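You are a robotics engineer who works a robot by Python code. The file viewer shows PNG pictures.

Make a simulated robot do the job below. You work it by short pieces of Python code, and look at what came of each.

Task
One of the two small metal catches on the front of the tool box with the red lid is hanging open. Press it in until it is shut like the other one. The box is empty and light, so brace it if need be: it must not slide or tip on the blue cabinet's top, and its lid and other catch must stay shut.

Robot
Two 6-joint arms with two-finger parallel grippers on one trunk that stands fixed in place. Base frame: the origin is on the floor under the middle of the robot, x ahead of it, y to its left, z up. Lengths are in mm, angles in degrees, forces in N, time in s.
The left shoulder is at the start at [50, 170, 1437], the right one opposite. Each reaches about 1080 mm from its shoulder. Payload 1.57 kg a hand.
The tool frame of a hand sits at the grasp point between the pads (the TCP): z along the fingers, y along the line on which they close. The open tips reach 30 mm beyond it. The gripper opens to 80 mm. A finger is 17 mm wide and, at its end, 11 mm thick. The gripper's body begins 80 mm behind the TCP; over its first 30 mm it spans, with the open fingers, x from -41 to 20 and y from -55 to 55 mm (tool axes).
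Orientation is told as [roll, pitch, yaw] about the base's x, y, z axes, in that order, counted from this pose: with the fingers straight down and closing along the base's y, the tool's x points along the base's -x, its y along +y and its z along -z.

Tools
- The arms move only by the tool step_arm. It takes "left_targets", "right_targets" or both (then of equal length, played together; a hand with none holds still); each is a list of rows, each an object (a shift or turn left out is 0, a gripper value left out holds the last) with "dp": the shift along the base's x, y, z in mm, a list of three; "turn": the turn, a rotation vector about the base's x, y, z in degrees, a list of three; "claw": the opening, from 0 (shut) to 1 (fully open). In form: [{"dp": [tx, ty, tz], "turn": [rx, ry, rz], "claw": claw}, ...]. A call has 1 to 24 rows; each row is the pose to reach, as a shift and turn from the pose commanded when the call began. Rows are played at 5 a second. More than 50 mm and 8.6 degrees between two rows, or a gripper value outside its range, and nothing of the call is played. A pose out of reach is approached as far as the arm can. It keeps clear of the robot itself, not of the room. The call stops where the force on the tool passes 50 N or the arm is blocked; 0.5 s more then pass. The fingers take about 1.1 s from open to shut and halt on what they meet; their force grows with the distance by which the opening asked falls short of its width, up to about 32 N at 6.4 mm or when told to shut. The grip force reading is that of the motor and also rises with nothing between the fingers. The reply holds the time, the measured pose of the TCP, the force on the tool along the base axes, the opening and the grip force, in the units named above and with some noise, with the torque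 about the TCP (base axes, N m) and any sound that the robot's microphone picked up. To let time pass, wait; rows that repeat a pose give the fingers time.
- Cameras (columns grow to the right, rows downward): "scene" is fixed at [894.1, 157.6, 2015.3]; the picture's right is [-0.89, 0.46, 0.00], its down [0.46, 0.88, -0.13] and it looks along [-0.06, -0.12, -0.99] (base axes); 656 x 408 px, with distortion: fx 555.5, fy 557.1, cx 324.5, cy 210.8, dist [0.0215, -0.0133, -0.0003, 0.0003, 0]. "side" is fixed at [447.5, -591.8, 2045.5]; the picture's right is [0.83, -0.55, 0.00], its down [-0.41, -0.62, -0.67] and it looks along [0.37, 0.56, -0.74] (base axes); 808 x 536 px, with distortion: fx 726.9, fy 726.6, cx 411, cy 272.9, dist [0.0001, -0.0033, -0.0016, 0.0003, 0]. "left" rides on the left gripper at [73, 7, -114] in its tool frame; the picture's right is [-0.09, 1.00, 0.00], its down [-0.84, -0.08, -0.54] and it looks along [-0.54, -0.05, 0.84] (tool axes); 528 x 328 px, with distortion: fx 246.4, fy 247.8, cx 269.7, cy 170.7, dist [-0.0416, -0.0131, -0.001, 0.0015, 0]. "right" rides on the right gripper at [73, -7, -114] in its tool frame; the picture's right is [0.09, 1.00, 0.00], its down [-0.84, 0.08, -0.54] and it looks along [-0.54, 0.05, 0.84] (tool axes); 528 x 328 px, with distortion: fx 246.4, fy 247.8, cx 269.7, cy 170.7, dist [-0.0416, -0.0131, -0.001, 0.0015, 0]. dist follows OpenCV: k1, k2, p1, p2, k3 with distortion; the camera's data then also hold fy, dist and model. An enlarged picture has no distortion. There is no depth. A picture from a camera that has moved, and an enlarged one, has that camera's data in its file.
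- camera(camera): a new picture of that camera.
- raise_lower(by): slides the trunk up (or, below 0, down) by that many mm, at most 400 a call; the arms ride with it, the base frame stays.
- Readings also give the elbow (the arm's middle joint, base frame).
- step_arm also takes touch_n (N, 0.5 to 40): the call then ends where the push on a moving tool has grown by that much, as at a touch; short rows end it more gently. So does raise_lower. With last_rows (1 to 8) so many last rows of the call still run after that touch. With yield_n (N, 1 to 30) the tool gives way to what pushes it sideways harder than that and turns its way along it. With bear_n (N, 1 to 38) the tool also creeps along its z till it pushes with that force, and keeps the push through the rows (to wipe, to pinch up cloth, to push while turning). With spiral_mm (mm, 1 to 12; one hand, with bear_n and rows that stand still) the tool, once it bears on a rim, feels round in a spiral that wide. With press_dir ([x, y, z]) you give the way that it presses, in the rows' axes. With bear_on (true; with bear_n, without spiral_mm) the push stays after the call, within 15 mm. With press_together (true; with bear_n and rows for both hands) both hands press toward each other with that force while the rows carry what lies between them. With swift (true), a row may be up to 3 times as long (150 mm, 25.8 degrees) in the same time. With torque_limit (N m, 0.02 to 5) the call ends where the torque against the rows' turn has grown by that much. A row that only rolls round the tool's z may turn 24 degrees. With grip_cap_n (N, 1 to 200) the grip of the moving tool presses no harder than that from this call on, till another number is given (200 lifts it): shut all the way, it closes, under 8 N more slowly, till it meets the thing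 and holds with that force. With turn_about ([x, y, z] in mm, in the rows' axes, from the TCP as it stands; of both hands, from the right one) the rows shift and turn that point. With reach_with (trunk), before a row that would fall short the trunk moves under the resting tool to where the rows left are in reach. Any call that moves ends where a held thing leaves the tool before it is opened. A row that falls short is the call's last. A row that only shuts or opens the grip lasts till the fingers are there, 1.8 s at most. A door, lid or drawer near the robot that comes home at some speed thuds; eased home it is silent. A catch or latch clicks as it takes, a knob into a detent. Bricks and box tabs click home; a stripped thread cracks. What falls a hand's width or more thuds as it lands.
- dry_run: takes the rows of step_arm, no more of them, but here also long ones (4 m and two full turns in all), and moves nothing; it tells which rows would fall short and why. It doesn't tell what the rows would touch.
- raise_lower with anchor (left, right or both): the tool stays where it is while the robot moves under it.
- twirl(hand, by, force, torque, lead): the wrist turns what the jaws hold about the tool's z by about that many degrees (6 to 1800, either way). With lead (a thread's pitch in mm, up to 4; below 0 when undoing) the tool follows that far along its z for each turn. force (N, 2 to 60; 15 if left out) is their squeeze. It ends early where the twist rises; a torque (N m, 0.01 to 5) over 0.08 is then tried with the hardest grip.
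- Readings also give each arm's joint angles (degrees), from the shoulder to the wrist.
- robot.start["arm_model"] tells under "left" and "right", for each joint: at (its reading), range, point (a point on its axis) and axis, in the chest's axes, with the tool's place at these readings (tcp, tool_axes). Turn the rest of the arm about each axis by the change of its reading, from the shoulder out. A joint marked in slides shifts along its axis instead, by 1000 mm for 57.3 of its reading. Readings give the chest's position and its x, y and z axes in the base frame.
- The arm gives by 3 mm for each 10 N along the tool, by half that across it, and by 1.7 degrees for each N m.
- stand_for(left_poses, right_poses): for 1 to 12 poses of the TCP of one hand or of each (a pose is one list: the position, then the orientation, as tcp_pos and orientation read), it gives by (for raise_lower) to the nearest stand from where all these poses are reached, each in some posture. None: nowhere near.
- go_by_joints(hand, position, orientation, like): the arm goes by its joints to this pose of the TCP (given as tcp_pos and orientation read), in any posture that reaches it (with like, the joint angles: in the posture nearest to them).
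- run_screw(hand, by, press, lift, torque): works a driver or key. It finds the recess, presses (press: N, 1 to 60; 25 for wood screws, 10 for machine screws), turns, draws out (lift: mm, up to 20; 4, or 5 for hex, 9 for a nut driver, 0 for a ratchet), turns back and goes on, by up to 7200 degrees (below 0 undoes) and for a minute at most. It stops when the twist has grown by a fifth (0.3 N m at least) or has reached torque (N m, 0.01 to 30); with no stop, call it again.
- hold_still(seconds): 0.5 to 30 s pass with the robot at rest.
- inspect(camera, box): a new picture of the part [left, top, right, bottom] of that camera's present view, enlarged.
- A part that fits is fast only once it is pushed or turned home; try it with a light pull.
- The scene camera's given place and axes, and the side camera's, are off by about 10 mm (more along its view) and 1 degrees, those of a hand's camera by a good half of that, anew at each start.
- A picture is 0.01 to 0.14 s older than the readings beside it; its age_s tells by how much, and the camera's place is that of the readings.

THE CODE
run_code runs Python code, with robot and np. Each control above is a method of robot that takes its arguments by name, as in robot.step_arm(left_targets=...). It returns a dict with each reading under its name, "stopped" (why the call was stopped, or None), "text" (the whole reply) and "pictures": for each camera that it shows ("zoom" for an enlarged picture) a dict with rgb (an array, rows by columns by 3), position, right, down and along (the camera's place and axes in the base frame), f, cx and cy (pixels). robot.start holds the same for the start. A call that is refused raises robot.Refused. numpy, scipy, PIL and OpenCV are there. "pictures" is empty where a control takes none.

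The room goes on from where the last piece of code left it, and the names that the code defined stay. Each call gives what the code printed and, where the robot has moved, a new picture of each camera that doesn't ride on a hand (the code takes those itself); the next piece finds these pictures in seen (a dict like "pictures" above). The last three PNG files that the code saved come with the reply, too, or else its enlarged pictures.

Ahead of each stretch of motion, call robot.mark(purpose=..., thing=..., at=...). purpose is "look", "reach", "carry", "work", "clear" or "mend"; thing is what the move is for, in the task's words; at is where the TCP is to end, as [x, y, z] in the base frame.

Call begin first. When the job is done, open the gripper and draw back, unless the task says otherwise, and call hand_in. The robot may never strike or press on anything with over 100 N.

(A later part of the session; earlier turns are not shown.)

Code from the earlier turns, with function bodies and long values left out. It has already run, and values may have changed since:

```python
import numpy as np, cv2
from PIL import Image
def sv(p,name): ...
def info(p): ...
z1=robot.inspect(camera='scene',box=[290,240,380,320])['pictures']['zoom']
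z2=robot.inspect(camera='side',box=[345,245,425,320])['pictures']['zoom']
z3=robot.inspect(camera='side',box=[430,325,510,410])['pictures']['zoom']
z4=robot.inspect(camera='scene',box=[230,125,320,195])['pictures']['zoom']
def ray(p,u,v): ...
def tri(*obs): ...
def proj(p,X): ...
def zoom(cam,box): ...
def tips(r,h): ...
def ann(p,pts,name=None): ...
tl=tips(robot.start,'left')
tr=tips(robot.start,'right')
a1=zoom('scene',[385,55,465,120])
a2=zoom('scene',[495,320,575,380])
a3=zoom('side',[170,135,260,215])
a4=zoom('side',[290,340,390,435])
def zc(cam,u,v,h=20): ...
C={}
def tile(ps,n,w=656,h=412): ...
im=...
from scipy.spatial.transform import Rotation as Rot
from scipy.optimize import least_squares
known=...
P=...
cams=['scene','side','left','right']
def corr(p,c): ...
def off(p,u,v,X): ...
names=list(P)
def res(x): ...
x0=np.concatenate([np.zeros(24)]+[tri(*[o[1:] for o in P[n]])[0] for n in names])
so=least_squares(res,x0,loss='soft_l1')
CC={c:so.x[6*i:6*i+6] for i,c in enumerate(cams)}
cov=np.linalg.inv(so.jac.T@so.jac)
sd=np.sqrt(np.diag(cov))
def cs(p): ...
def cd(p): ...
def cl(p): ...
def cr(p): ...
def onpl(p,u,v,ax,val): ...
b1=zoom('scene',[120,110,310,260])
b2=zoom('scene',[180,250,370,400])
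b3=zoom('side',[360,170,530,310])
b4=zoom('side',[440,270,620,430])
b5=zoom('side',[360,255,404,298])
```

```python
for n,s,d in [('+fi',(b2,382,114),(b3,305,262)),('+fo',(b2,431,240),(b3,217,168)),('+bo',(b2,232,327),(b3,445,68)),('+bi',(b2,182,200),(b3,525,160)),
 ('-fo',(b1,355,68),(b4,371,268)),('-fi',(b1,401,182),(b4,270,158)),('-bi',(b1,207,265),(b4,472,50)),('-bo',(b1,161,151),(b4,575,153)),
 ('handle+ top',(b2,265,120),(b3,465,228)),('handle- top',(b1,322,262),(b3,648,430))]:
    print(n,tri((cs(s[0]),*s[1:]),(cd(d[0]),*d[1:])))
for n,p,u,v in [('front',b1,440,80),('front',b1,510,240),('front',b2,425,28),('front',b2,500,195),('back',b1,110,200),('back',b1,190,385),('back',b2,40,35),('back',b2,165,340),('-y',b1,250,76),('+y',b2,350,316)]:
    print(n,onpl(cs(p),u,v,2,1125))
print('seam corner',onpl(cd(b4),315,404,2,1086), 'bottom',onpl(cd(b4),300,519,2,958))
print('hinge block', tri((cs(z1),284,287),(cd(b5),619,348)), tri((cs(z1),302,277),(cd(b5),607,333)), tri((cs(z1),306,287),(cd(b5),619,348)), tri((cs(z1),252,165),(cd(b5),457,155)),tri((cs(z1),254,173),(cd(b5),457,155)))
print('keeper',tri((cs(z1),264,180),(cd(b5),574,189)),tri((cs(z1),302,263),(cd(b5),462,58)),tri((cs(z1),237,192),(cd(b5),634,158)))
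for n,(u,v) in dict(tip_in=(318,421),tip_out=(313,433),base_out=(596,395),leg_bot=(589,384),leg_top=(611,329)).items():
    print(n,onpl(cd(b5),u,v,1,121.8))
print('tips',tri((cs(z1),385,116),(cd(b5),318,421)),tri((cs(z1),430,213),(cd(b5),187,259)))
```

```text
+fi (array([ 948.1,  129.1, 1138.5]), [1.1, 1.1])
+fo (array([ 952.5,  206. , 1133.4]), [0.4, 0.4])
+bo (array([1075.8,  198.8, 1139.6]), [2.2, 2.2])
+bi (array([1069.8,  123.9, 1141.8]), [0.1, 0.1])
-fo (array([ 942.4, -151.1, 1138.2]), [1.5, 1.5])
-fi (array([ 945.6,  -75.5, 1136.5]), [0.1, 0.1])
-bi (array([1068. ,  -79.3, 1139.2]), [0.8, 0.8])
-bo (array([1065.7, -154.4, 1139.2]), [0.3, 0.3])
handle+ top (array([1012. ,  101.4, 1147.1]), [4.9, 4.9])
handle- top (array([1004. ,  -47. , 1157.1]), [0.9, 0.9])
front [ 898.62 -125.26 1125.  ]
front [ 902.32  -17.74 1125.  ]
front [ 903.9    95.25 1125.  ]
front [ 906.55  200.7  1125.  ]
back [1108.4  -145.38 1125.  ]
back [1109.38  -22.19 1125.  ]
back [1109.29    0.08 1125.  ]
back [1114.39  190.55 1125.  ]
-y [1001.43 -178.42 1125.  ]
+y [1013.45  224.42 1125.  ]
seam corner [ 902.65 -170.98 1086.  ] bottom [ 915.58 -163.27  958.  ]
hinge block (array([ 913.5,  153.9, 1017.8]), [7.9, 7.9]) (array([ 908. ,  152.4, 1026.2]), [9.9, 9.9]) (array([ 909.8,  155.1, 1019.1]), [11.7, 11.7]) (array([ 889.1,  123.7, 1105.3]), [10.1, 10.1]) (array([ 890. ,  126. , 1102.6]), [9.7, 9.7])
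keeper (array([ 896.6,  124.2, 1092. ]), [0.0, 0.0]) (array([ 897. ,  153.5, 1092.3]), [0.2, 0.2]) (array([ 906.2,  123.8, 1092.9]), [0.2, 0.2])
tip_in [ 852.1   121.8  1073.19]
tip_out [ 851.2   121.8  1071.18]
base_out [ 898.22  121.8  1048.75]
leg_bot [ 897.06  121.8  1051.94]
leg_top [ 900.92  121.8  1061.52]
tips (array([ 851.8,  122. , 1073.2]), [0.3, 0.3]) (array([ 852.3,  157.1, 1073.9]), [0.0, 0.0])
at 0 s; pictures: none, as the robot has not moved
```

```python
def dr(**k):
    try: print(robot.dry_run(**k)['text'])
    except robot.Refused as e: print('REFUSED',e)
    print('--')
dr(left_targets=[{'dp':[0,0,-10]},{'dp':[0,0,-20]},{'dp':[0,0,-40]},{'dp':[0,0,-80]},{'dp':[0,0,-150]}])
dr(left_targets=[{'dp':[0,0,-10]},{'dp':[0,0,-20]},{'dp':[0,0,-40]},{'dp':[0,0,-80]},{'dp':[0,0,-150]}],right_targets=[{'dp':[0,0,-10]},{'dp':[0,0,-20]},{'dp':[0,0,-40]},{'dp':[0,0,-80]},{'dp':[0,0,-150]}])
dr(left_targets=[{'dp':[0,0,-20]}],right_targets=[{'dp':[0,0,0]}])
dr(left_targets=[{'dp':[220*np.sin(np.radians(a)),0,220*(1-np.cos(np.radians(a)))],'turn':[0,-a,0]} for a in (10,20,40,60)])
print(robot.stand_for(left_poses=[[860,139,1110,0,-40,0]],right_poses=[[930,50,1160,0,-55,30]])['text'])
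print(robot.stand_for(left_poses=[[860,139,1110,0,-40,0]],right_poses=[[930,50,1160,0,0,0]])['text'])
```

```text
left hand would fall short: row 1, 2, 3, 4, 5 (row 1: the arm can't take that pose from this posture; short by 10.0 mm and 0.0 degrees; the last pose is in reach with the trunk moved by -150.0 mm; with reach_with the robot looks for a place from which the rows are in reach)
--
left hand would fall short: row 1, 2, 3, 4, 5 (row 1: the arm can't take that pose from this posture; short by 10.0 mm and 0.0 degrees; the last pose is in reach with the trunk moved by -150.0 mm; with reach_with the robot looks for a place from which the rows are in reach)
right hand would fall short: row 1, 2, 3, 4, 5 (row 1: the arm can't take that pose from this posture; short by 10.0 mm and 0.0 degrees; the last pose is in reach with the trunk moved by -150.0 mm; with reach_with the robot looks for a place from which the rows are in reach)
--
left hand would fall short: row 1 (row 1: the arm can't take that pose from this posture; short by 20.0 mm and 0.0 degrees; no clear posture reaches the last pose from here; with reach_with the robot looks for a place from which the rows are in reach)
--
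every row is in reach
--
by: None
by: None
at 0 s; pictures: scene, side
```

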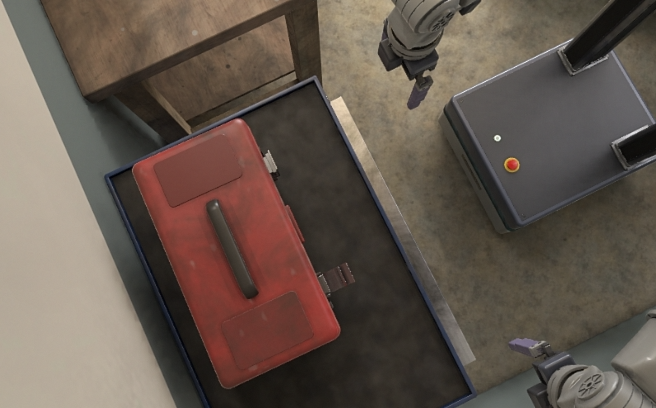

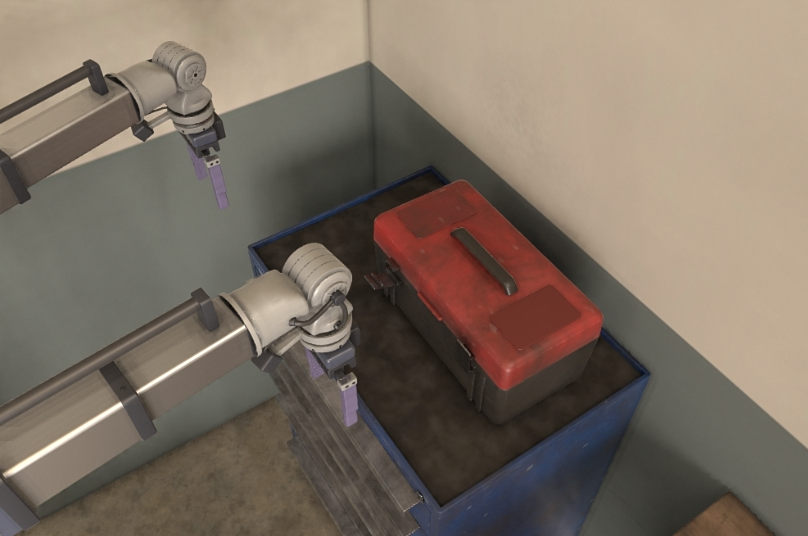

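```python
from scipy.spatial.transform import Slerp
R0m=np.diag([-1,1,-1.])
def Rof(tilt,az): return Rot.from_euler('z',az,degrees=True)*Rot.from_euler('y',-tilt,degrees=True)
def zt(R): return R.apply([0,0,-1.])
def xt(R): return R.apply([-1.,0,0])
cmd={h:dict(p=np.array(robot.start[h+'_tcp_pos'],float),R=Rot.from_euler('xyz',robot.start[h+'_orientation'],degrees=True)) for h in('left','right')}
def wrist(h): return cmd[h]['p']-220*zt(cmd[h]['R'])
def rows_of(h,poses,claw=None):
    out=[]
    for p,R in poses:
        r={'dp':(p-cmd[h]['p']).tolist(),'turn':np.degrees((R*cmd[h]['R'].inv()).as_rotvec()).tolist()}
        if claw is not None:r['claw']=claw
        out.append(r)
    return out
def glide(h,Wxy,R1,n):
    W0=wrist(h);W1=np.array([Wxy[0],Wxy[1],W0[2]]);sl=Slerp([0,1],Rot.concatenate([cmd[h]['R'],R1]));ps=[]
    for i in range(1,n+1):
        t=i/n;s=t*t*(3-2*t);R=sl(s);ps.append((W0+(W1-W0)*s+220*zt(R),R))
    return ps
def show(r):
    for k in('time','stopped','left_tcp_pos','left_orientation','left_ft_force','left_width','right_tcp_pos','right_orientation','right_ft_force','right_width','chest position'): print(k,r.get(k))
AZ=-1.4
RR=Rof(65,38); cR=250*zt(RR)+8.5*xt(RR)      # wrist -> lower tip edge
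WR=np.array([952,80,1137.])-cR
RL=Rof(37,AZ); cL=250*zt(RL)-8.5*xt(RL)      # wrist -> upper tip edge
WL=np.array([836,140.,0])-cL
print(WR,WL,'U z',WR[2]+cL[2],'trunk by',WR[2]-wrist('right')[2])
pl=glide('left',WL,RL,16);pr=glide('right',WR,RR,16)
dr(left_targets=rows_of('left',pl,0),right_targets=rows_of('right',pr,0))
for ps in(pl,pr):print(max(np.linalg.norm(a[0]-b[0]) for a,b in zip(ps,ps[1:])),max(np.degrees((a[1]*b[1].inv()).magnitude()) for a,b in zip(ps,ps[1:])),ps[-1][0])
```

```text
[ 776.29  -57.28 1250.36] [678.8  143.84 194.54] U z 1055.8147318099554 trunk by -185.14148329593695
every row is in reach
--
25.987380353271007 3.4439902736232844 [ 811.16  140.61 1260.5 ]
34.07648636627545 6.930382458713511 [ 933.41   65.47 1342.52]
at 0 s; pictures: scene, side
```

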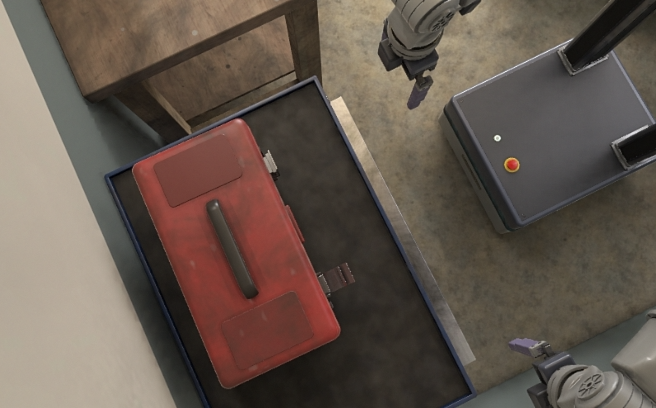

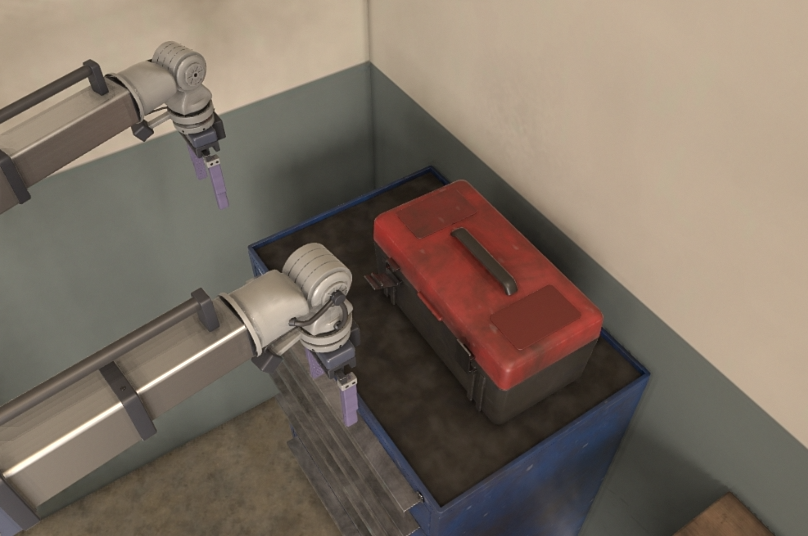

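```python
RL=Rof(38.5,AZ); cL=250*zt(RL)-8.5*xt(RL); WL=np.array([836,140.,0])-cL
pl=glide('left',WL,RL,16);pr=glide('right',WR,RR,16)
robot.mark(purpose='reach',thing='the open catch (left hand) and the red lid to brace the box (right hand)',at=pl[-1][0].round(1).tolist())
r=robot.step_arm(left_targets=rows_of('left',pl,0),right_targets=rows_of('right',pr,0))
cmd['left']=dict(p=pl[-1][0],R=pl[-1][1]);cmd['right']=dict(p=pr[-1][0],R=pr[-1][1])
print(r['text']);print(cmd['left']['p'],cmd['right']['p'])
L1=robot.camera(camera='left')['pictures']['left']; R1=robot.camera(camera='right')['pictures']['right']
Image.fromarray(np.concatenate([L1['rgb'],R1['rgb']],0).astype(np.uint8)).resize((792,984),Image.LANCZOS).save('h.png')
```

```text
time: 4.5
left_tcp_pos: [810.4, 140.5, 1264.4]
left_orientation: [-0.1, -38.4, -1.3]
left_ft_force: [0.6, 0.2, -0.7]
left_ft_torque: [-0.01, 0.0, 0.01]
left_width: 0.0
left_grip_force: 24.7
left_joint angles: [-2.4, 0.0, 4.7, 8.1, -0.7, -51.5, 1.2]
left_elbow: [570.8, 147.4, 1440.1]
right_tcp_pos: [933.8, 65.1, 1343.2]
right_orientation: [0.3, -65.1, 37.8]
right_ft_force: [0.8, 0.1, 0.6]
right_ft_torque: [0.0, -0.01, 0.02]
right_width: 0.3
right_grip_force: 25.1
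right_joint angles: [-8.7, 0.0, 9.6, 9.6, 46.7, -37.9, -53.2]
right_elbow: [676.9, -74.8, 1437.1]
left joints allow a turn about the tool's z of: [170.0, -170.0]
right joints allow a turn about the tool's z of: [220.0, -120.0]
trunk travel left (down, up): [-942.0, 28.0]
chest position: [1.3, 0.8, 1436.9]
chest axes: [[1.0, 0.0, -0.0008], [0.0, 1.0, -0.0001], [0.0008, 0.0001, 1.0]]
[ 810.68  140.62 1264.03] [ 933.41   65.47 1342.52]
at 4 s; pictures: scene, side, h.png
```

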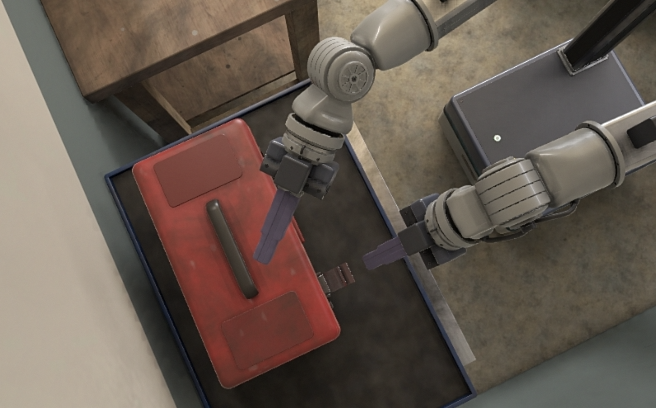

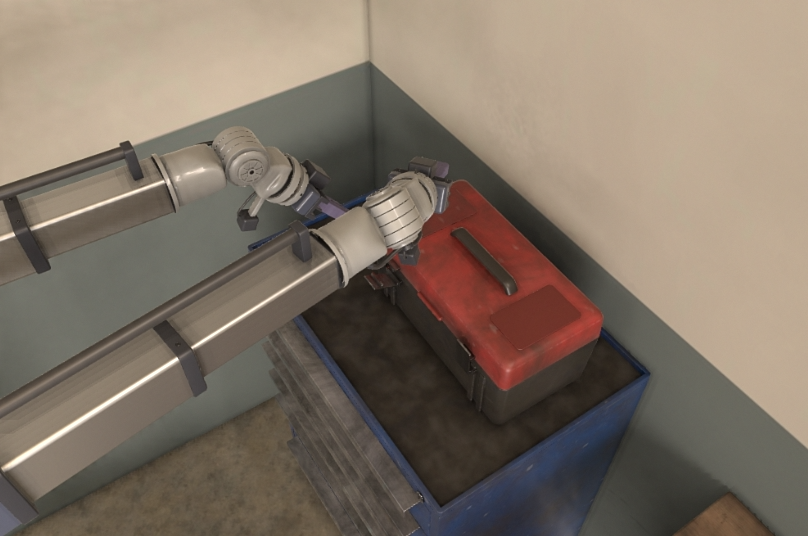

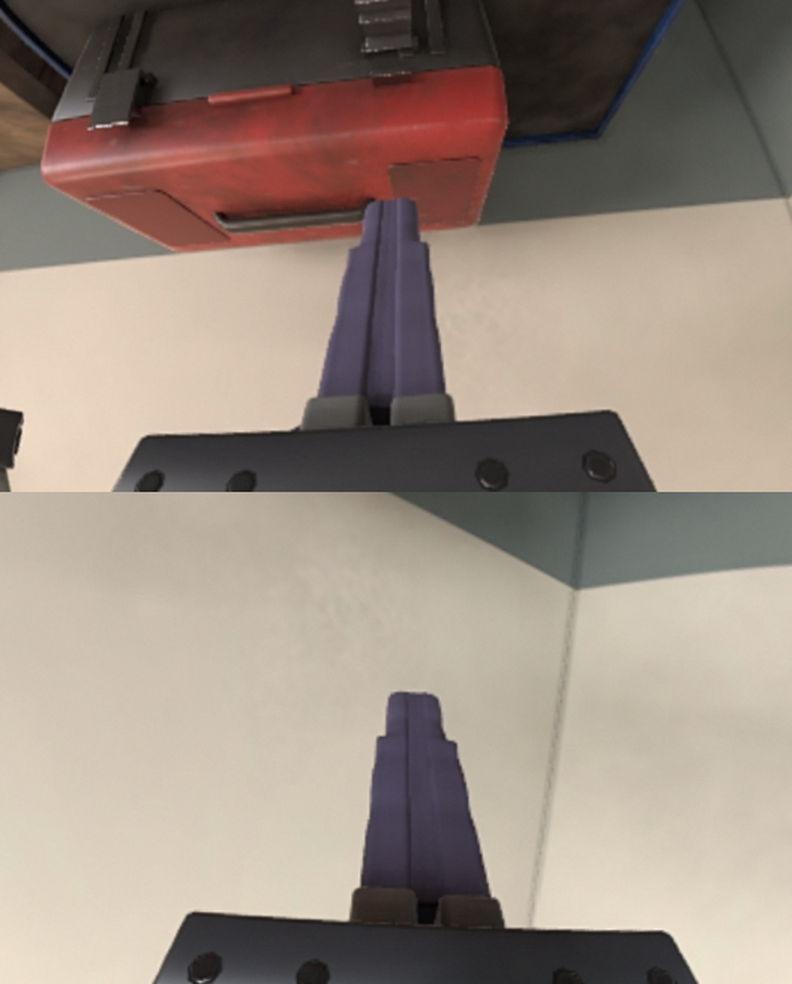

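```python
def Rt(r,h): return Rot.from_euler('xyz',r[h+'_orientation'],degrees=True)
def chand(p,h,r):
    c=CC[h];dR=Rt(r,h)*Rt(robot.start,h).inv()
    return corr(p,np.concatenate([dR.apply(c[:3]),dR.apply(c[3:])]))
q=chand(zoom('left',[215,0,315,65]),'left',r)
ann(q,[[851.8,122,1073.2],[852.3,157.1,1073.9],[866.15,121.6,1072.9],[867,156.9,1073.5],[896.6,124.2,1092],[897,153.5,1092.3]],'a.png')
print(R1['position'],L1['position'])
q2=zoom('scene',[230,110,460,290]);sv(q2,'b.png')
```

```text
[ 831.   -23.8 1324.9] [ 682.4  150.6 1308.1]
at 4 s; pictures: a.png, b.png
```

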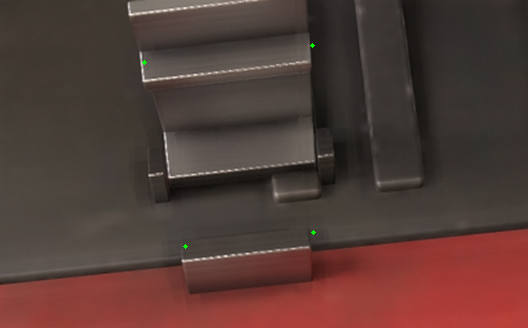

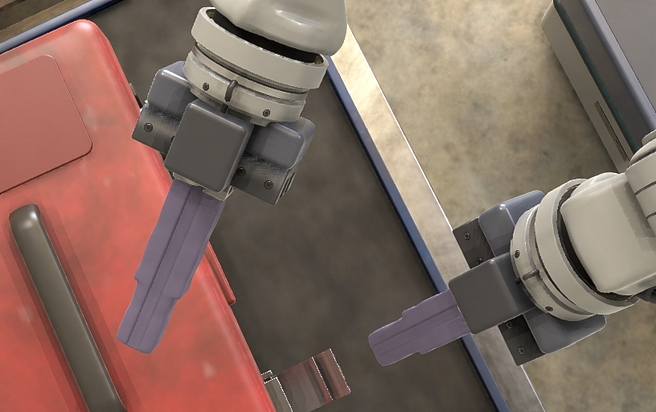

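```python
robot.mark(purpose='reach',thing='the red lid, to brace the tool box',at=[933.4,65.5,1157])
r=robot.raise_lower(by=-170);show(r)
for h in cmd: cmd[h]['p']=cmd[h]['p']+[0,0,-170]
L2=robot.camera(camera='left')['pictures']['left']; R2=robot.camera(camera='right')['pictures']['right'];r2=r
Image.fromarray(np.concatenate([L2['rgb'],R2['rgb']],0).astype(np.uint8)).resize((792,984),Image.LANCZOS).save('h.png')
q=chand(zoom('left',[205,90,315,180]),'left',r);qL2=q
ann(q,[[851.2,122,1071.2],[851.7,157.1,1071.6],[899.5,121.6,1048],[900.3,156.9,1048],[896.6,124.2,1092],[897,153.5,1092.3]],'a.png')
```

```text
time 6.9
stopped None
left_tcp_pos [809.7, 141.1, 1093.6]
left_orientation [-0.1, -38.4, -1.3]
left_ft_force [0.4, -0.8, -0.4]
left_width 0.0
right_tcp_pos [933.2, 62.6, 1174.7]
right_orientation [0.2, -64.9, 37.9]
right_ft_force [-1.0, -0.4, 0.9]
right_width 0.3
chest position [0.6, 0.1, 1267.0]
at 7 s; pictures: scene, side, h.png, a.png
```

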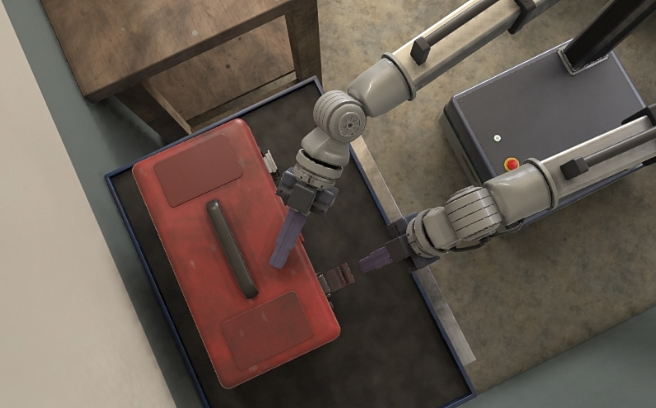

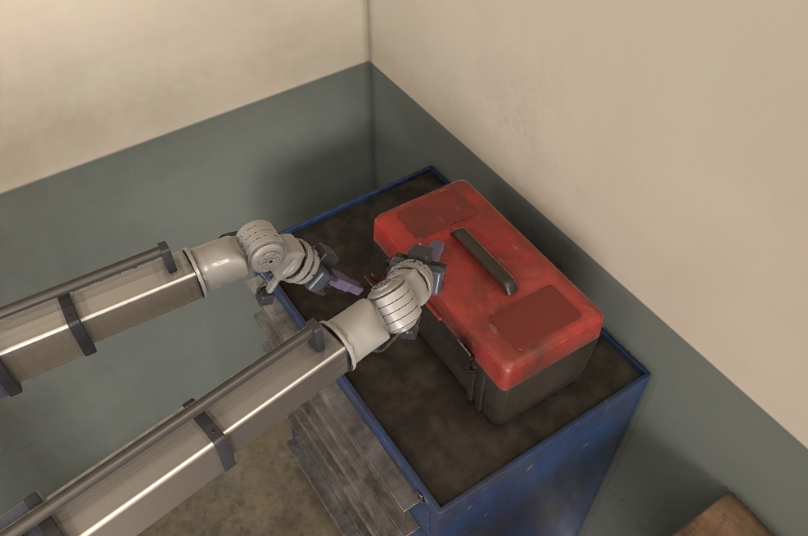

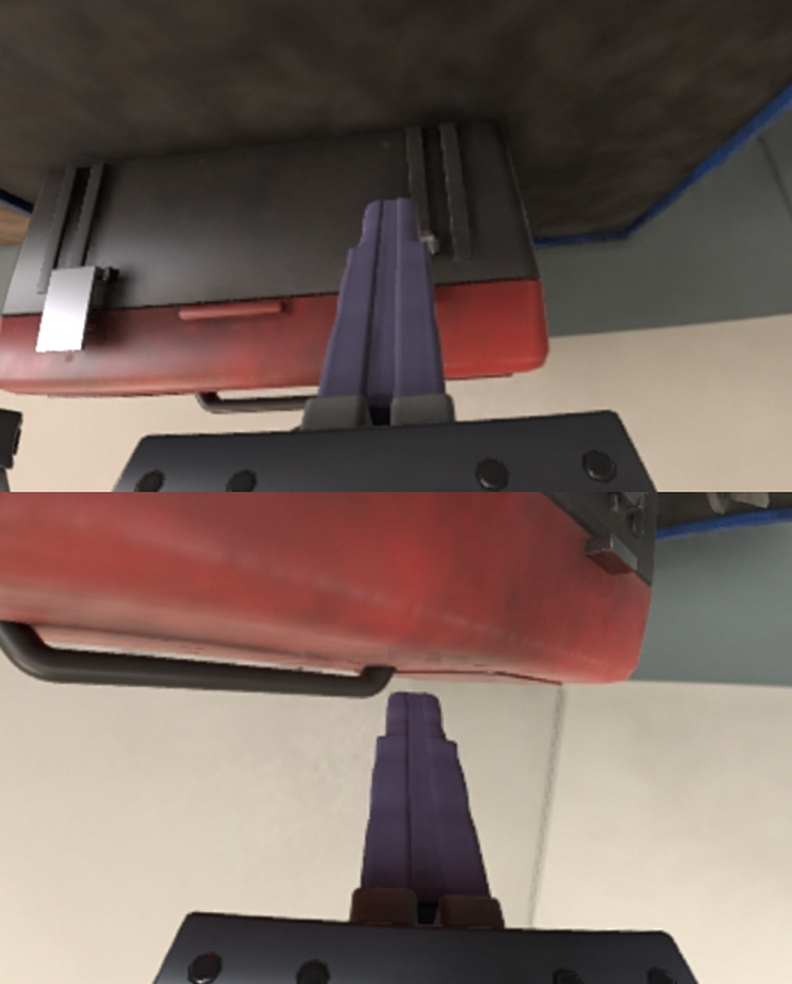

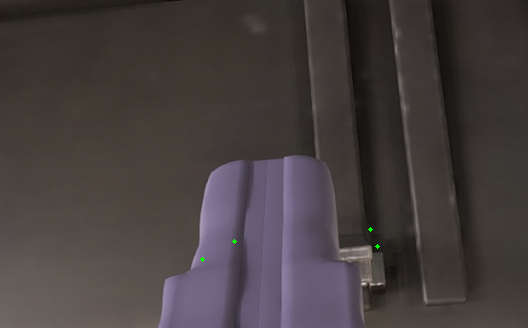

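```python
robot.mark(purpose='work',thing='the red lid: press on it to brace the tool box',at=[933.4,64,1155])
r=robot.raise_lower(by=-19,touch_n=14);print(r['text'])
r3=r
```

```text
time: 8.8
left_tcp_pos: [809.7, 140.6, 1078.1]
left_orientation: [-0.1, -38.4, -1.4]
left_ft_force: [-0.1, -0.1, -0.3]
left_ft_torque: [-0.02, -0.03, -0.04]
left_width: 0.0
left_grip_force: 24.8
left_joint angles: [-2.4, 0.0, 4.7, 8.1, -0.8, -51.6, 1.3]
left_elbow: [576.3, 149.7, 1251.9]
right_tcp_pos: [932.6, 64.3, 1159.9]
right_orientation: [0.5, -65.7, 37.4]
right_ft_force: [1.0, 0.5, 3.3]
right_ft_torque: [0.05, -0.06, 0.0]
right_width: 0.3
right_grip_force: 24.9
right_joint angles: [-8.6, 0.0, 9.5, 9.5, 47.3, -37.4, -53.5]
right_elbow: [672.0, -76.0, 1251.0]
trunk travel left (down, up): [-757.0, 213.0]
chest position: [0.5, 0.3, 1250.4]
chest axes: [[1.0, 0.0, -0.0004], [0.0, 1.0, -0.0001], [0.0004, 0.0001, 1.0]]
stopped: the force on the tool changed by as much as was asked; the commanded pose is now the measured one
at 9 s; pictures: scene, side
```

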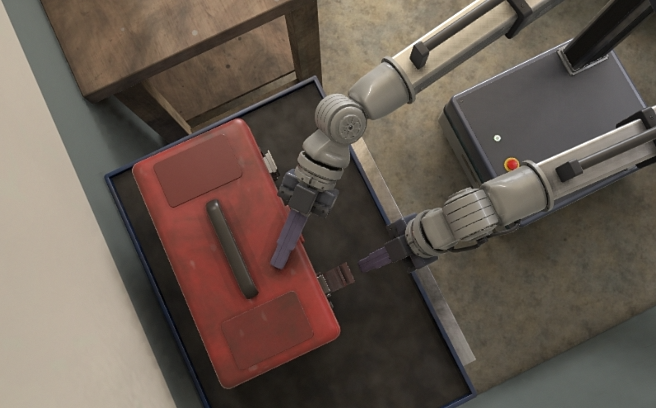

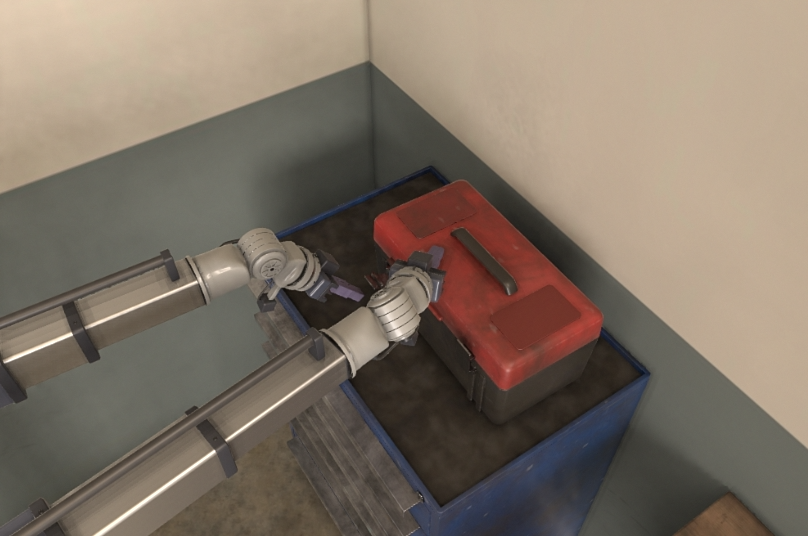

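```python
tl3=tips(r3,'left')
e1=zoom('scene',[305,240,400,305]);e2=zoom('side',[325,255,405,315])
cp=[[851.8,122,1073.2],[852.3,157.1,1073.9],[866.15,121.6,1072.9],[867,156.9,1073.5],[896.6,124.2,1092],[897,153.5,1092.3]]
ann(cs(e1),list(tl3.values())+cp,'a.png');ann(cd(e2),list(tl3.values())+cp,'b.png')
e3=chand(zoom('left',[0,150,110,250]),'left',r3)
ann(e3,[so.x[24+3*i:27+3*i] for i,n in enumerate(names) if n.startswith('sh')],'c.png')
print(tl3)
```

```text
{(-1, -1, 0): array([ 834.99,  139.93, 1059.87]), (-1, -1, 1): array([ 834.71,  128.93, 1059.88]), (-1, 1, 0): array([ 821.67,  140.26, 1049.31]), (-1, 1, 1): array([ 821.39,  129.26, 1049.32]), (1, -1, 0): array([ 834.99,  139.93, 1059.87]), (1, -1, 1): array([ 835.27,  150.93, 1059.85]), (1, 1, 0): array([ 821.67,  140.26, 1049.31]), (1, 1, 1): array([ 821.95,  151.25, 1049.29])}
at 9 s; pictures: a.png, b.png, c.png
```

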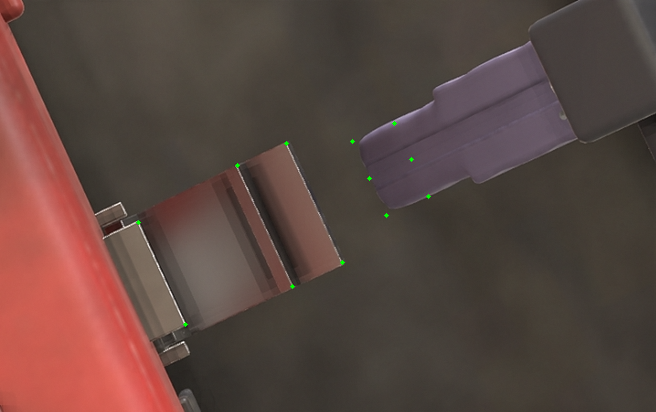

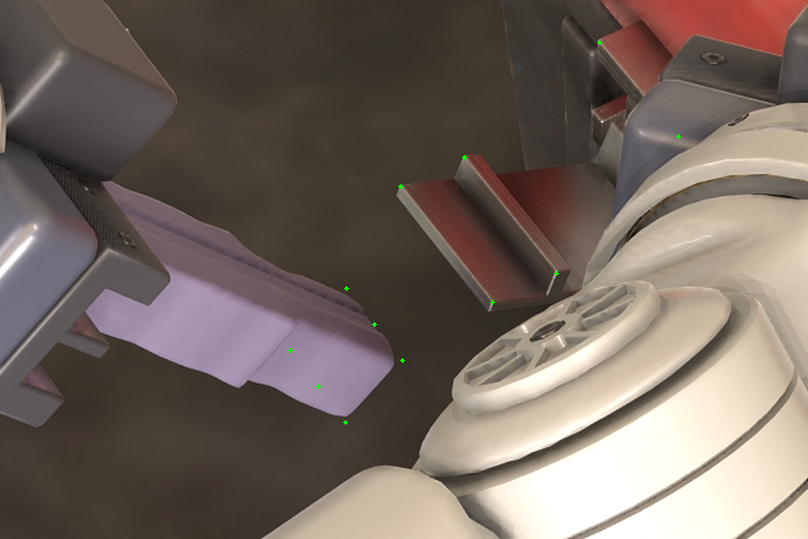

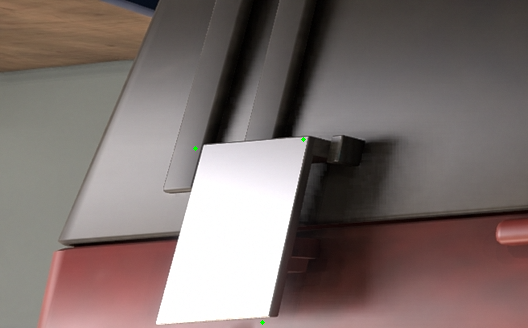

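```python
robot.mark(purpose='work',thing='the red lid: press on it to brace the tool box',at=[932.6,64.3,1159])
r=robot.raise_lower(by=-4);print(r['text']);r4=r
```

```text
time: 9.4
left_tcp_pos: [809.5, 140.1, 1075.1]
left_orientation: [-0.2, -38.3, -1.4]
left_ft_force: [0.3, -0.2, -0.1]
left_ft_torque: [-0.01, 0.0, 0.02]
left_width: 0.0
left_grip_force: 25.3
left_joint angles: [-2.4, 0.0, 4.7, 8.1, -0.7, -51.8, 1.3]
left_elbow: [574.3, 147.7, 1249.7]
right_tcp_pos: [930.5, 64.4, 1160.2]
right_orientation: [0.7, -66.1, 37.2]
right_ft_force: [-0.6, 0.0, 17.1]
right_ft_torque: [0.24, -0.32, 0.02]
right_width: 0.3
right_grip_force: 25.0
right_joint angles: [-8.6, 0.0, 9.5, 9.5, 47.7, -37.1, -53.7]
right_elbow: [671.4, -72.3, 1248.1]
trunk travel left (down, up): [-753.0, 217.0]
chest position: [-0.6, 0.0, 1247.5]
chest axes: [[1.0, 0.0, 0.0009], [0.0, 1.0, 0.0], [-0.0009, 0.0, 1.0]]
at 9 s; pictures: scene, side
```

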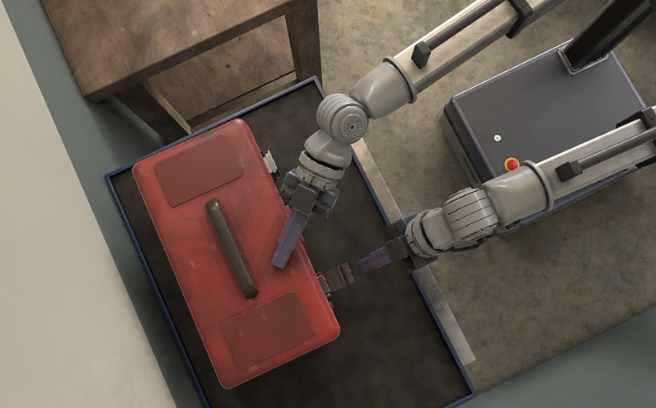

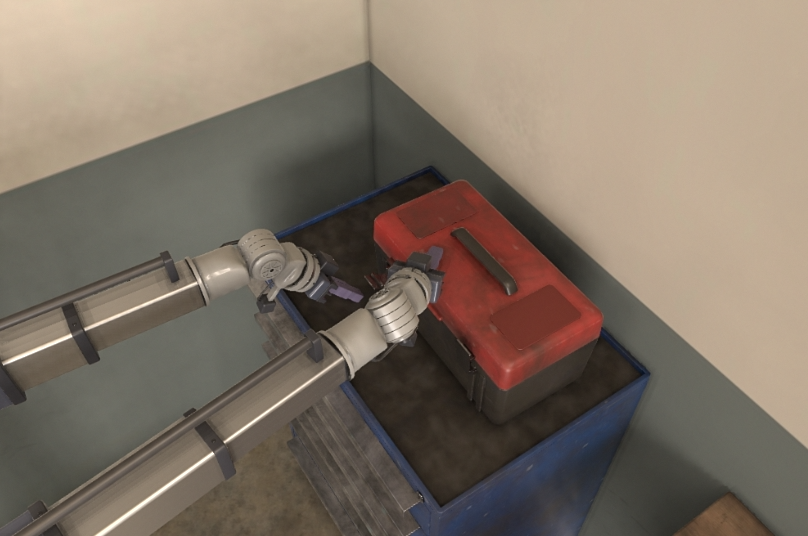

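```python
from scipy.optimize import brentq
from scipy.interpolate import PchipInterpolator
cmd['left']=dict(p=np.array(r4['left_tcp_pos'])+[0,0,.5],R=Rt(r3,'left'))
cmd['right']=dict(p=np.array(r3['right_tcp_pos'])+[0,0,-4],R=Rt(r3,'right'))
ZW=wrist('left')[2]
def poseU(x,z,y=None):
    if y is None:y=139.6-0.0245*(x-852)
    a=brentq(lambda a:ZW-250*np.cos(np.radians(a))+8.5*np.sin(np.radians(a))-z,5,85)
    R=Rof(a,AZ);return np.array([x,y,z])-30*zt(R)+8.5*xt(R),R
def Uof(r):
    R=Rt(r,'left');return np.array(r['left_tcp_pos'])+30*zt(R)-8.5*xt(R)
def pitchR(deg):   # right hand about its wrist, + = down
    R=Rot.from_rotvec(np.radians(deg)*cmd['right']['R'].apply([0,1,0]))*cmd['right']['R']
    return wrist('right')+220*zt(R),R
path=[(837,1057.2),(842,1056.8),(848,1056.5),(854,1056.8),(858.5,1059),(861,1063.5),(863.2,1069.5),(865.3,1074.5),(867.6,1079.2),(870.3,1084),(873.4,1088),(876.6,1091),(879,1092.8),(879.6,1093.2)]
pl=[poseU(*p) for p in path]
pr=[pitchR(min(1,(i+1)/3)*0.5) for i in range(len(pl))]
print(Uof(r4),pr[-1][0]-cmd['right']['p'],pl[-1][0],pl[-1][1].as_euler('xyz',degrees=True))
t=robot.dry_run(left_targets=rows_of('left',pl),right_targets=rows_of('right',pr))['text'];print(t)
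if 'every row is in reach' in t:
    robot.mark(purpose='work',thing='the open catch: swing it up',at=pl[-1][0].round(1).tolist())
    r=robot.step_arm(left_targets=rows_of('left',pl),right_targets=rows_of('right',pr));print(r['text']);r5=r
    cmd['left']=dict(p=pl[-1][0],R=pl[-1][1]);cmd['right']=dict(p=pr[-1][0],R=pr[-1][1])
    print(Uof(r))
    f1=zoom('scene',[305,240,400,305]);f2=zoom('side',[345,240,425,300])
    ann(cs(f1),cp,'a.png');ann(cd(f2),cp,'b.png');sv(robot.camera(camera='right')['pictures']['right'],'c.png')
```

```text
[ 834.75  139.38 1056.82] [-0.63 -0.48 -1.75] [ 851.2   139.62 1106.06] [ -0.   -49.82  -1.4 ]
every row is in reach
time: 13.3
left_tcp_pos: [851.7, 139.0, 1106.5]
left_orientation: [0.1, -49.9, -1.5]
left_ft_force: [-0.8, -0.9, -0.6]
left_ft_torque: [-0.02, 0.02, 0.01]
left_width: 0.0
left_grip_force: 25.4
left_joint angles: [-2.4, 0.0, 5.1, 8.4, -1.2, -40.2, 1.4]
left_elbow: [582.4, 148.6, 1247.7]
right_tcp_pos: [929.1, 61.5, 1159.2]
right_orientation: [0.6, -66.4, 37.2]
right_ft_force: [-0.7, 0.2, 24.3]
right_ft_torque: [0.35, -0.45, 0.01]
right_width: 0.3
right_grip_force: 24.9
right_joint angles: [-8.5, 0.0, 9.5, 9.5, 48.1, -37.0, -54.1]
right_elbow: [674.7, -75.9, 1246.0]
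left joints allow a turn about the tool's z of: [170.0, -170.0]
right joints allow a turn about the tool's z of: [220.0, -120.0]
trunk travel left (down, up): [-753.0, 217.0]
chest position: [-3.0, -0.2, 1245.4]
chest axes: [[1.0, 0.0, 0.0015], [0.0, 1.0, 0.0], [-0.0015, 0.0, 1.0]]
[ 880.11  138.31 1093.68]
at 13 s; pictures: scene, side, a.png, b.png, c.png
```

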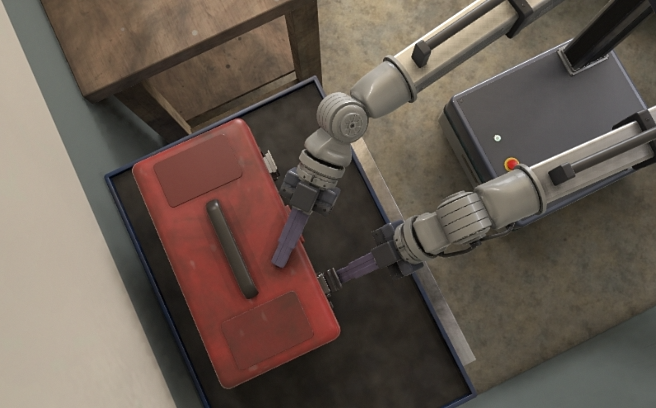

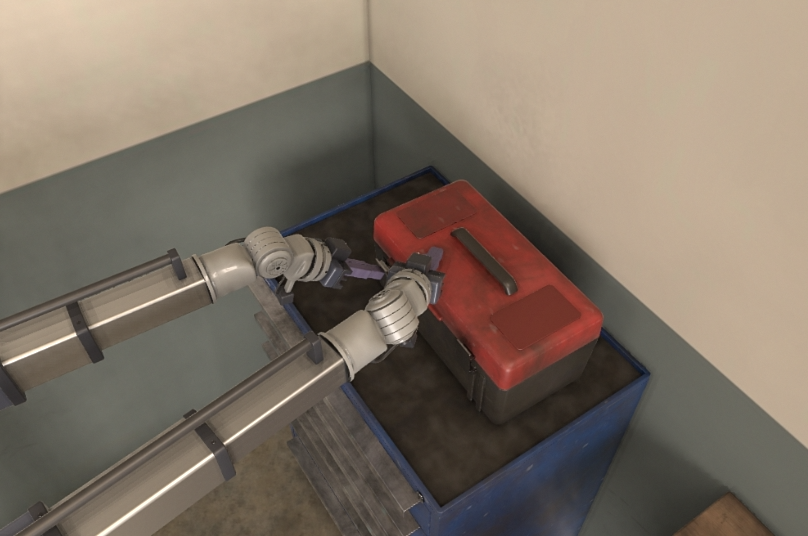

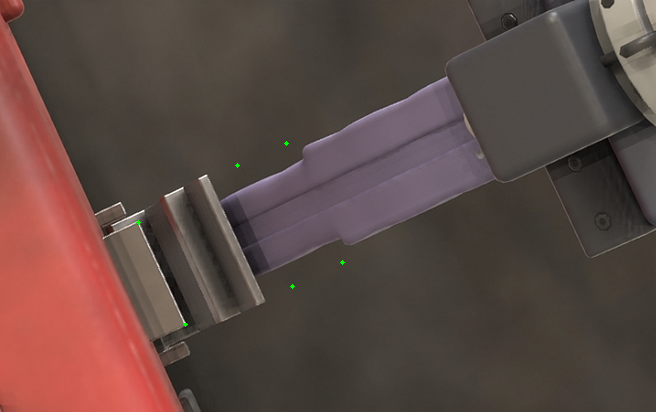

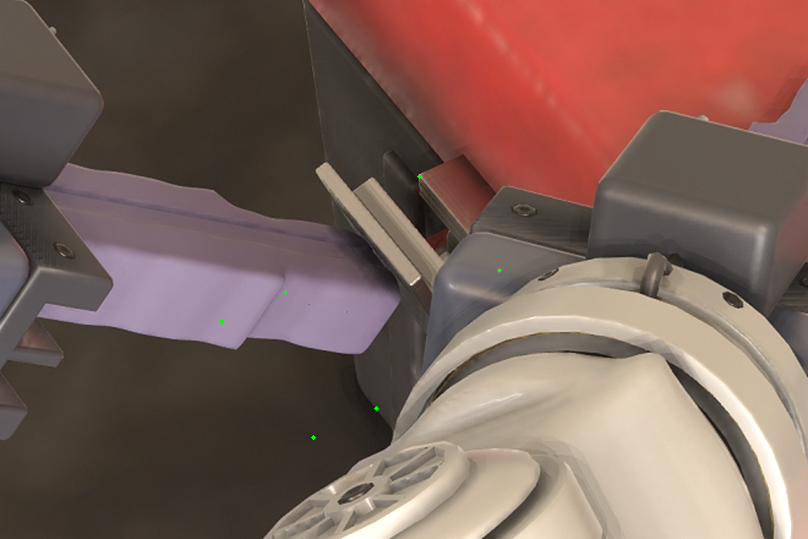

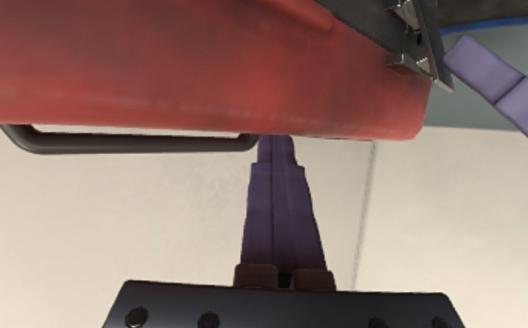

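```python
g1=zoom('right',[370,10,490,100]);Image.fromarray(g1['rgb']).resize((1056,656),Image.LANCZOS).save('a.png')
print('top out',tri((cs(f1),206,175),(cd(f2),413,287)),tri((cs(f1),259,290),(cd(f2),316,169)))
```

```text
top out (array([ 875.3,  121.5, 1102.9]), [0.1, 0.1]) (array([ 875.2,  154.6, 1106.6]), [1.0, 1.0])
at 13 s; pictures: a.png
```

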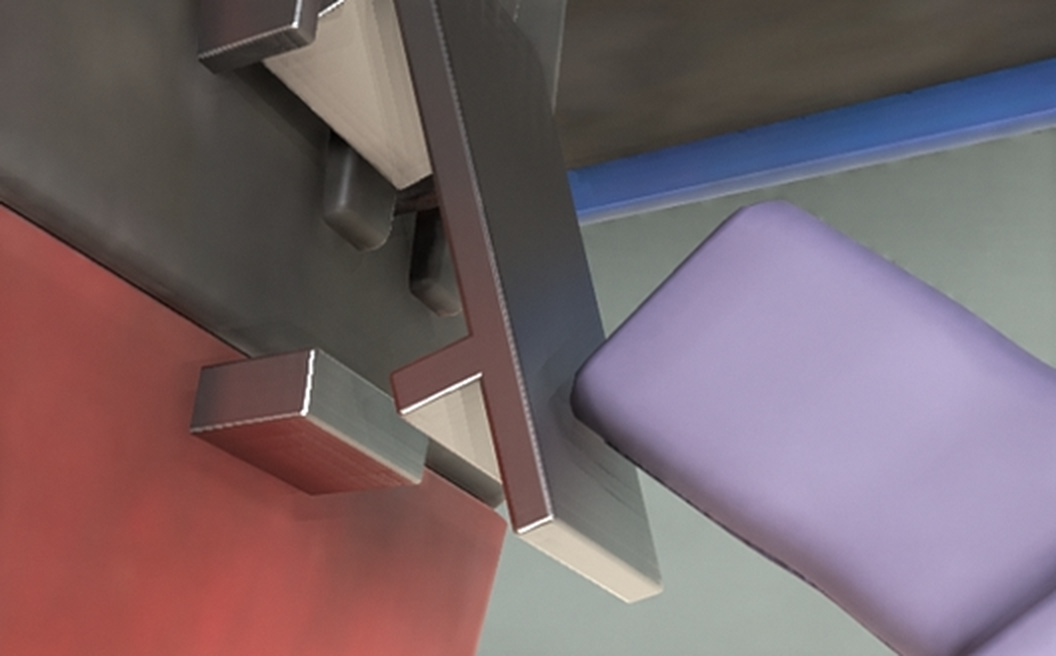

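```python
def press(path,purpose='work'):
    global r
    pl=[poseU(*p) for p in path]
    robot.mark(purpose=purpose,thing='the open catch: press it shut',at=pl[-1][0].round(1).tolist())
    r=robot.step_arm(left_targets=rows_of('left',pl));print(r['text'])
    cmd['left']=dict(p=pl[-1][0],R=pl[-1][1]);print('U',Uof(r))
def looks():
    global f1,g1
    f1=zoom('scene',[305,240,400,305]);ann(cs(f1),cp[4:],'a.png')
    g1=zoom('right',[370,10,490,100]);Image.fromarray(g1['rgb']).resize((1056,656),Image.LANCZOS).save('b.png')
press([(882,1094.6),(884.5,1095.9),(887,1097),(889,1097.7),(890,1098)]);looks()
```

```text
time: 14.7
left_tcp_pos: [861.3, 139.1, 1109.3]
left_orientation: [-0.2, -51.2, -1.3]
left_ft_force: [-0.5, -0.7, 0.4]
left_ft_torque: [0.02, 0.0, 0.0]
left_width: 0.0
left_grip_force: 24.7
left_joint angles: [-2.3, 0.0, 5.3, 8.6, -1.0, -38.9, 1.4]
left_elbow: [592.4, 150.0, 1248.8]
right_tcp_pos: [929.1, 61.5, 1159.2]
right_orientation: [0.6, -66.4, 37.2]
right_ft_force: [-0.4, 0.3, 25.0]
right_ft_torque: [0.36, -0.47, 0.04]
right_width: 0.3
right_grip_force: 24.9
right_joint angles: [-8.5, 0.0, 9.5, 9.5, 48.1, -37.0, -54.1]
right_elbow: [674.7, -75.9, 1246.0]
left joints allow a turn about the tool's z of: [170.0, -170.0]
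trunk travel left (down, up): [-753.0, 217.0]
chest position: [-3.0, -0.2, 1245.4]
chest axes: [[1.0, 0.0, 0.0015], [0.0, 1.0, 0.0], [-0.0015, 0.0, 1.0]]
heard: click
U [ 890.    138.34 1097.13]
at 15 s; pictures: scene, side, a.png, b.png
```

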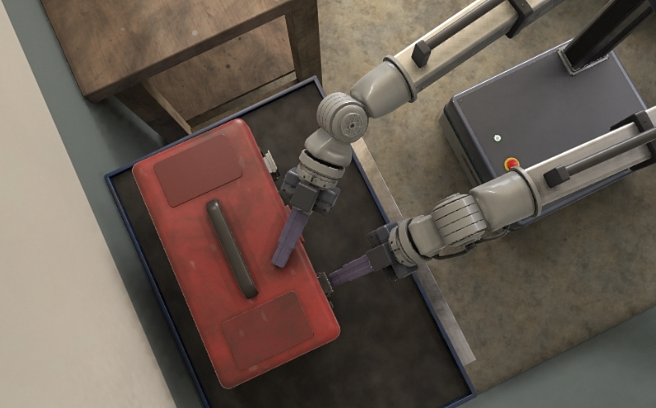

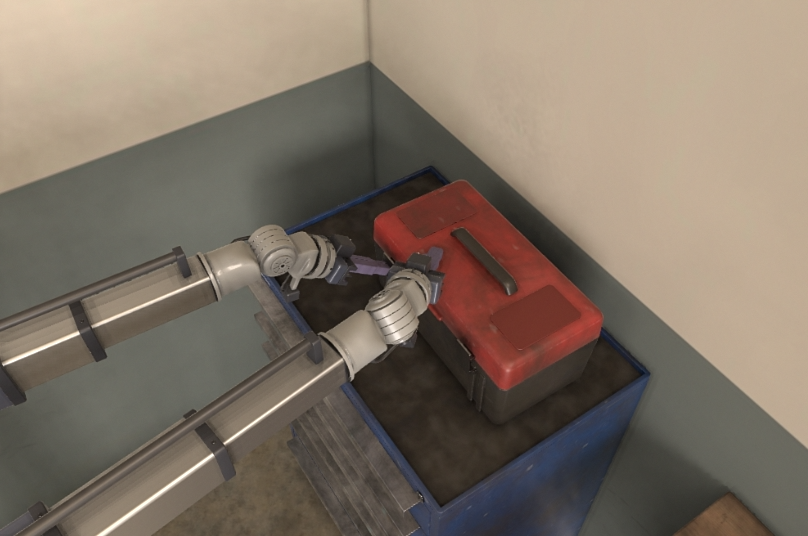

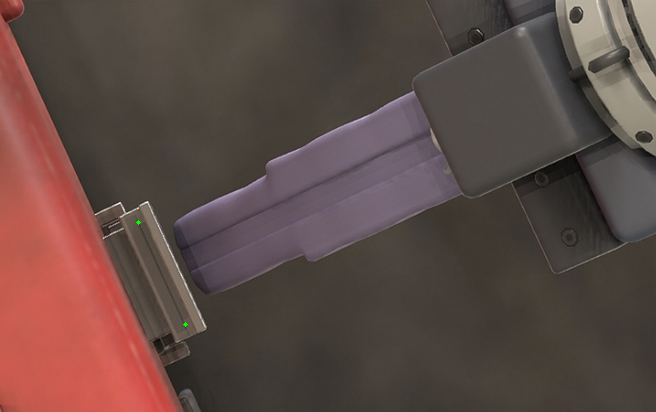

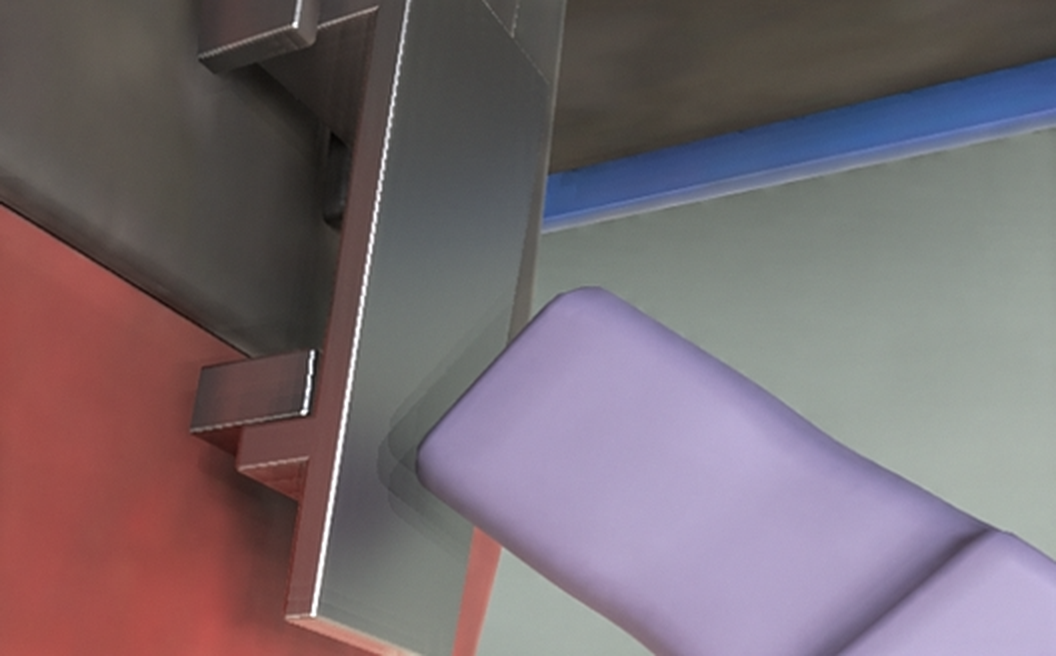

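```python
f2=zoom('side',[365,245,415,295]);sv(f2,'a.png')
f3=zoom('scene',[305,260,350,305]);sv(f3,'b.png')
print(onpl(cs(f1),148,202,2,1110),onpl(cs(f1),206,330,2,1110))
print(onpl(cs(z4),291,148,2,1110),onpl(cs(z4),342,258,2,1110))
```

```text
[ 891.91  121.42 1110.  ] [ 892.75  157.28 1110.  ]
[ 887.29 -103.09 1110.  ] [ 887.83  -67.55 1110.  ]
at 15 s; pictures: a.png, b.png
```

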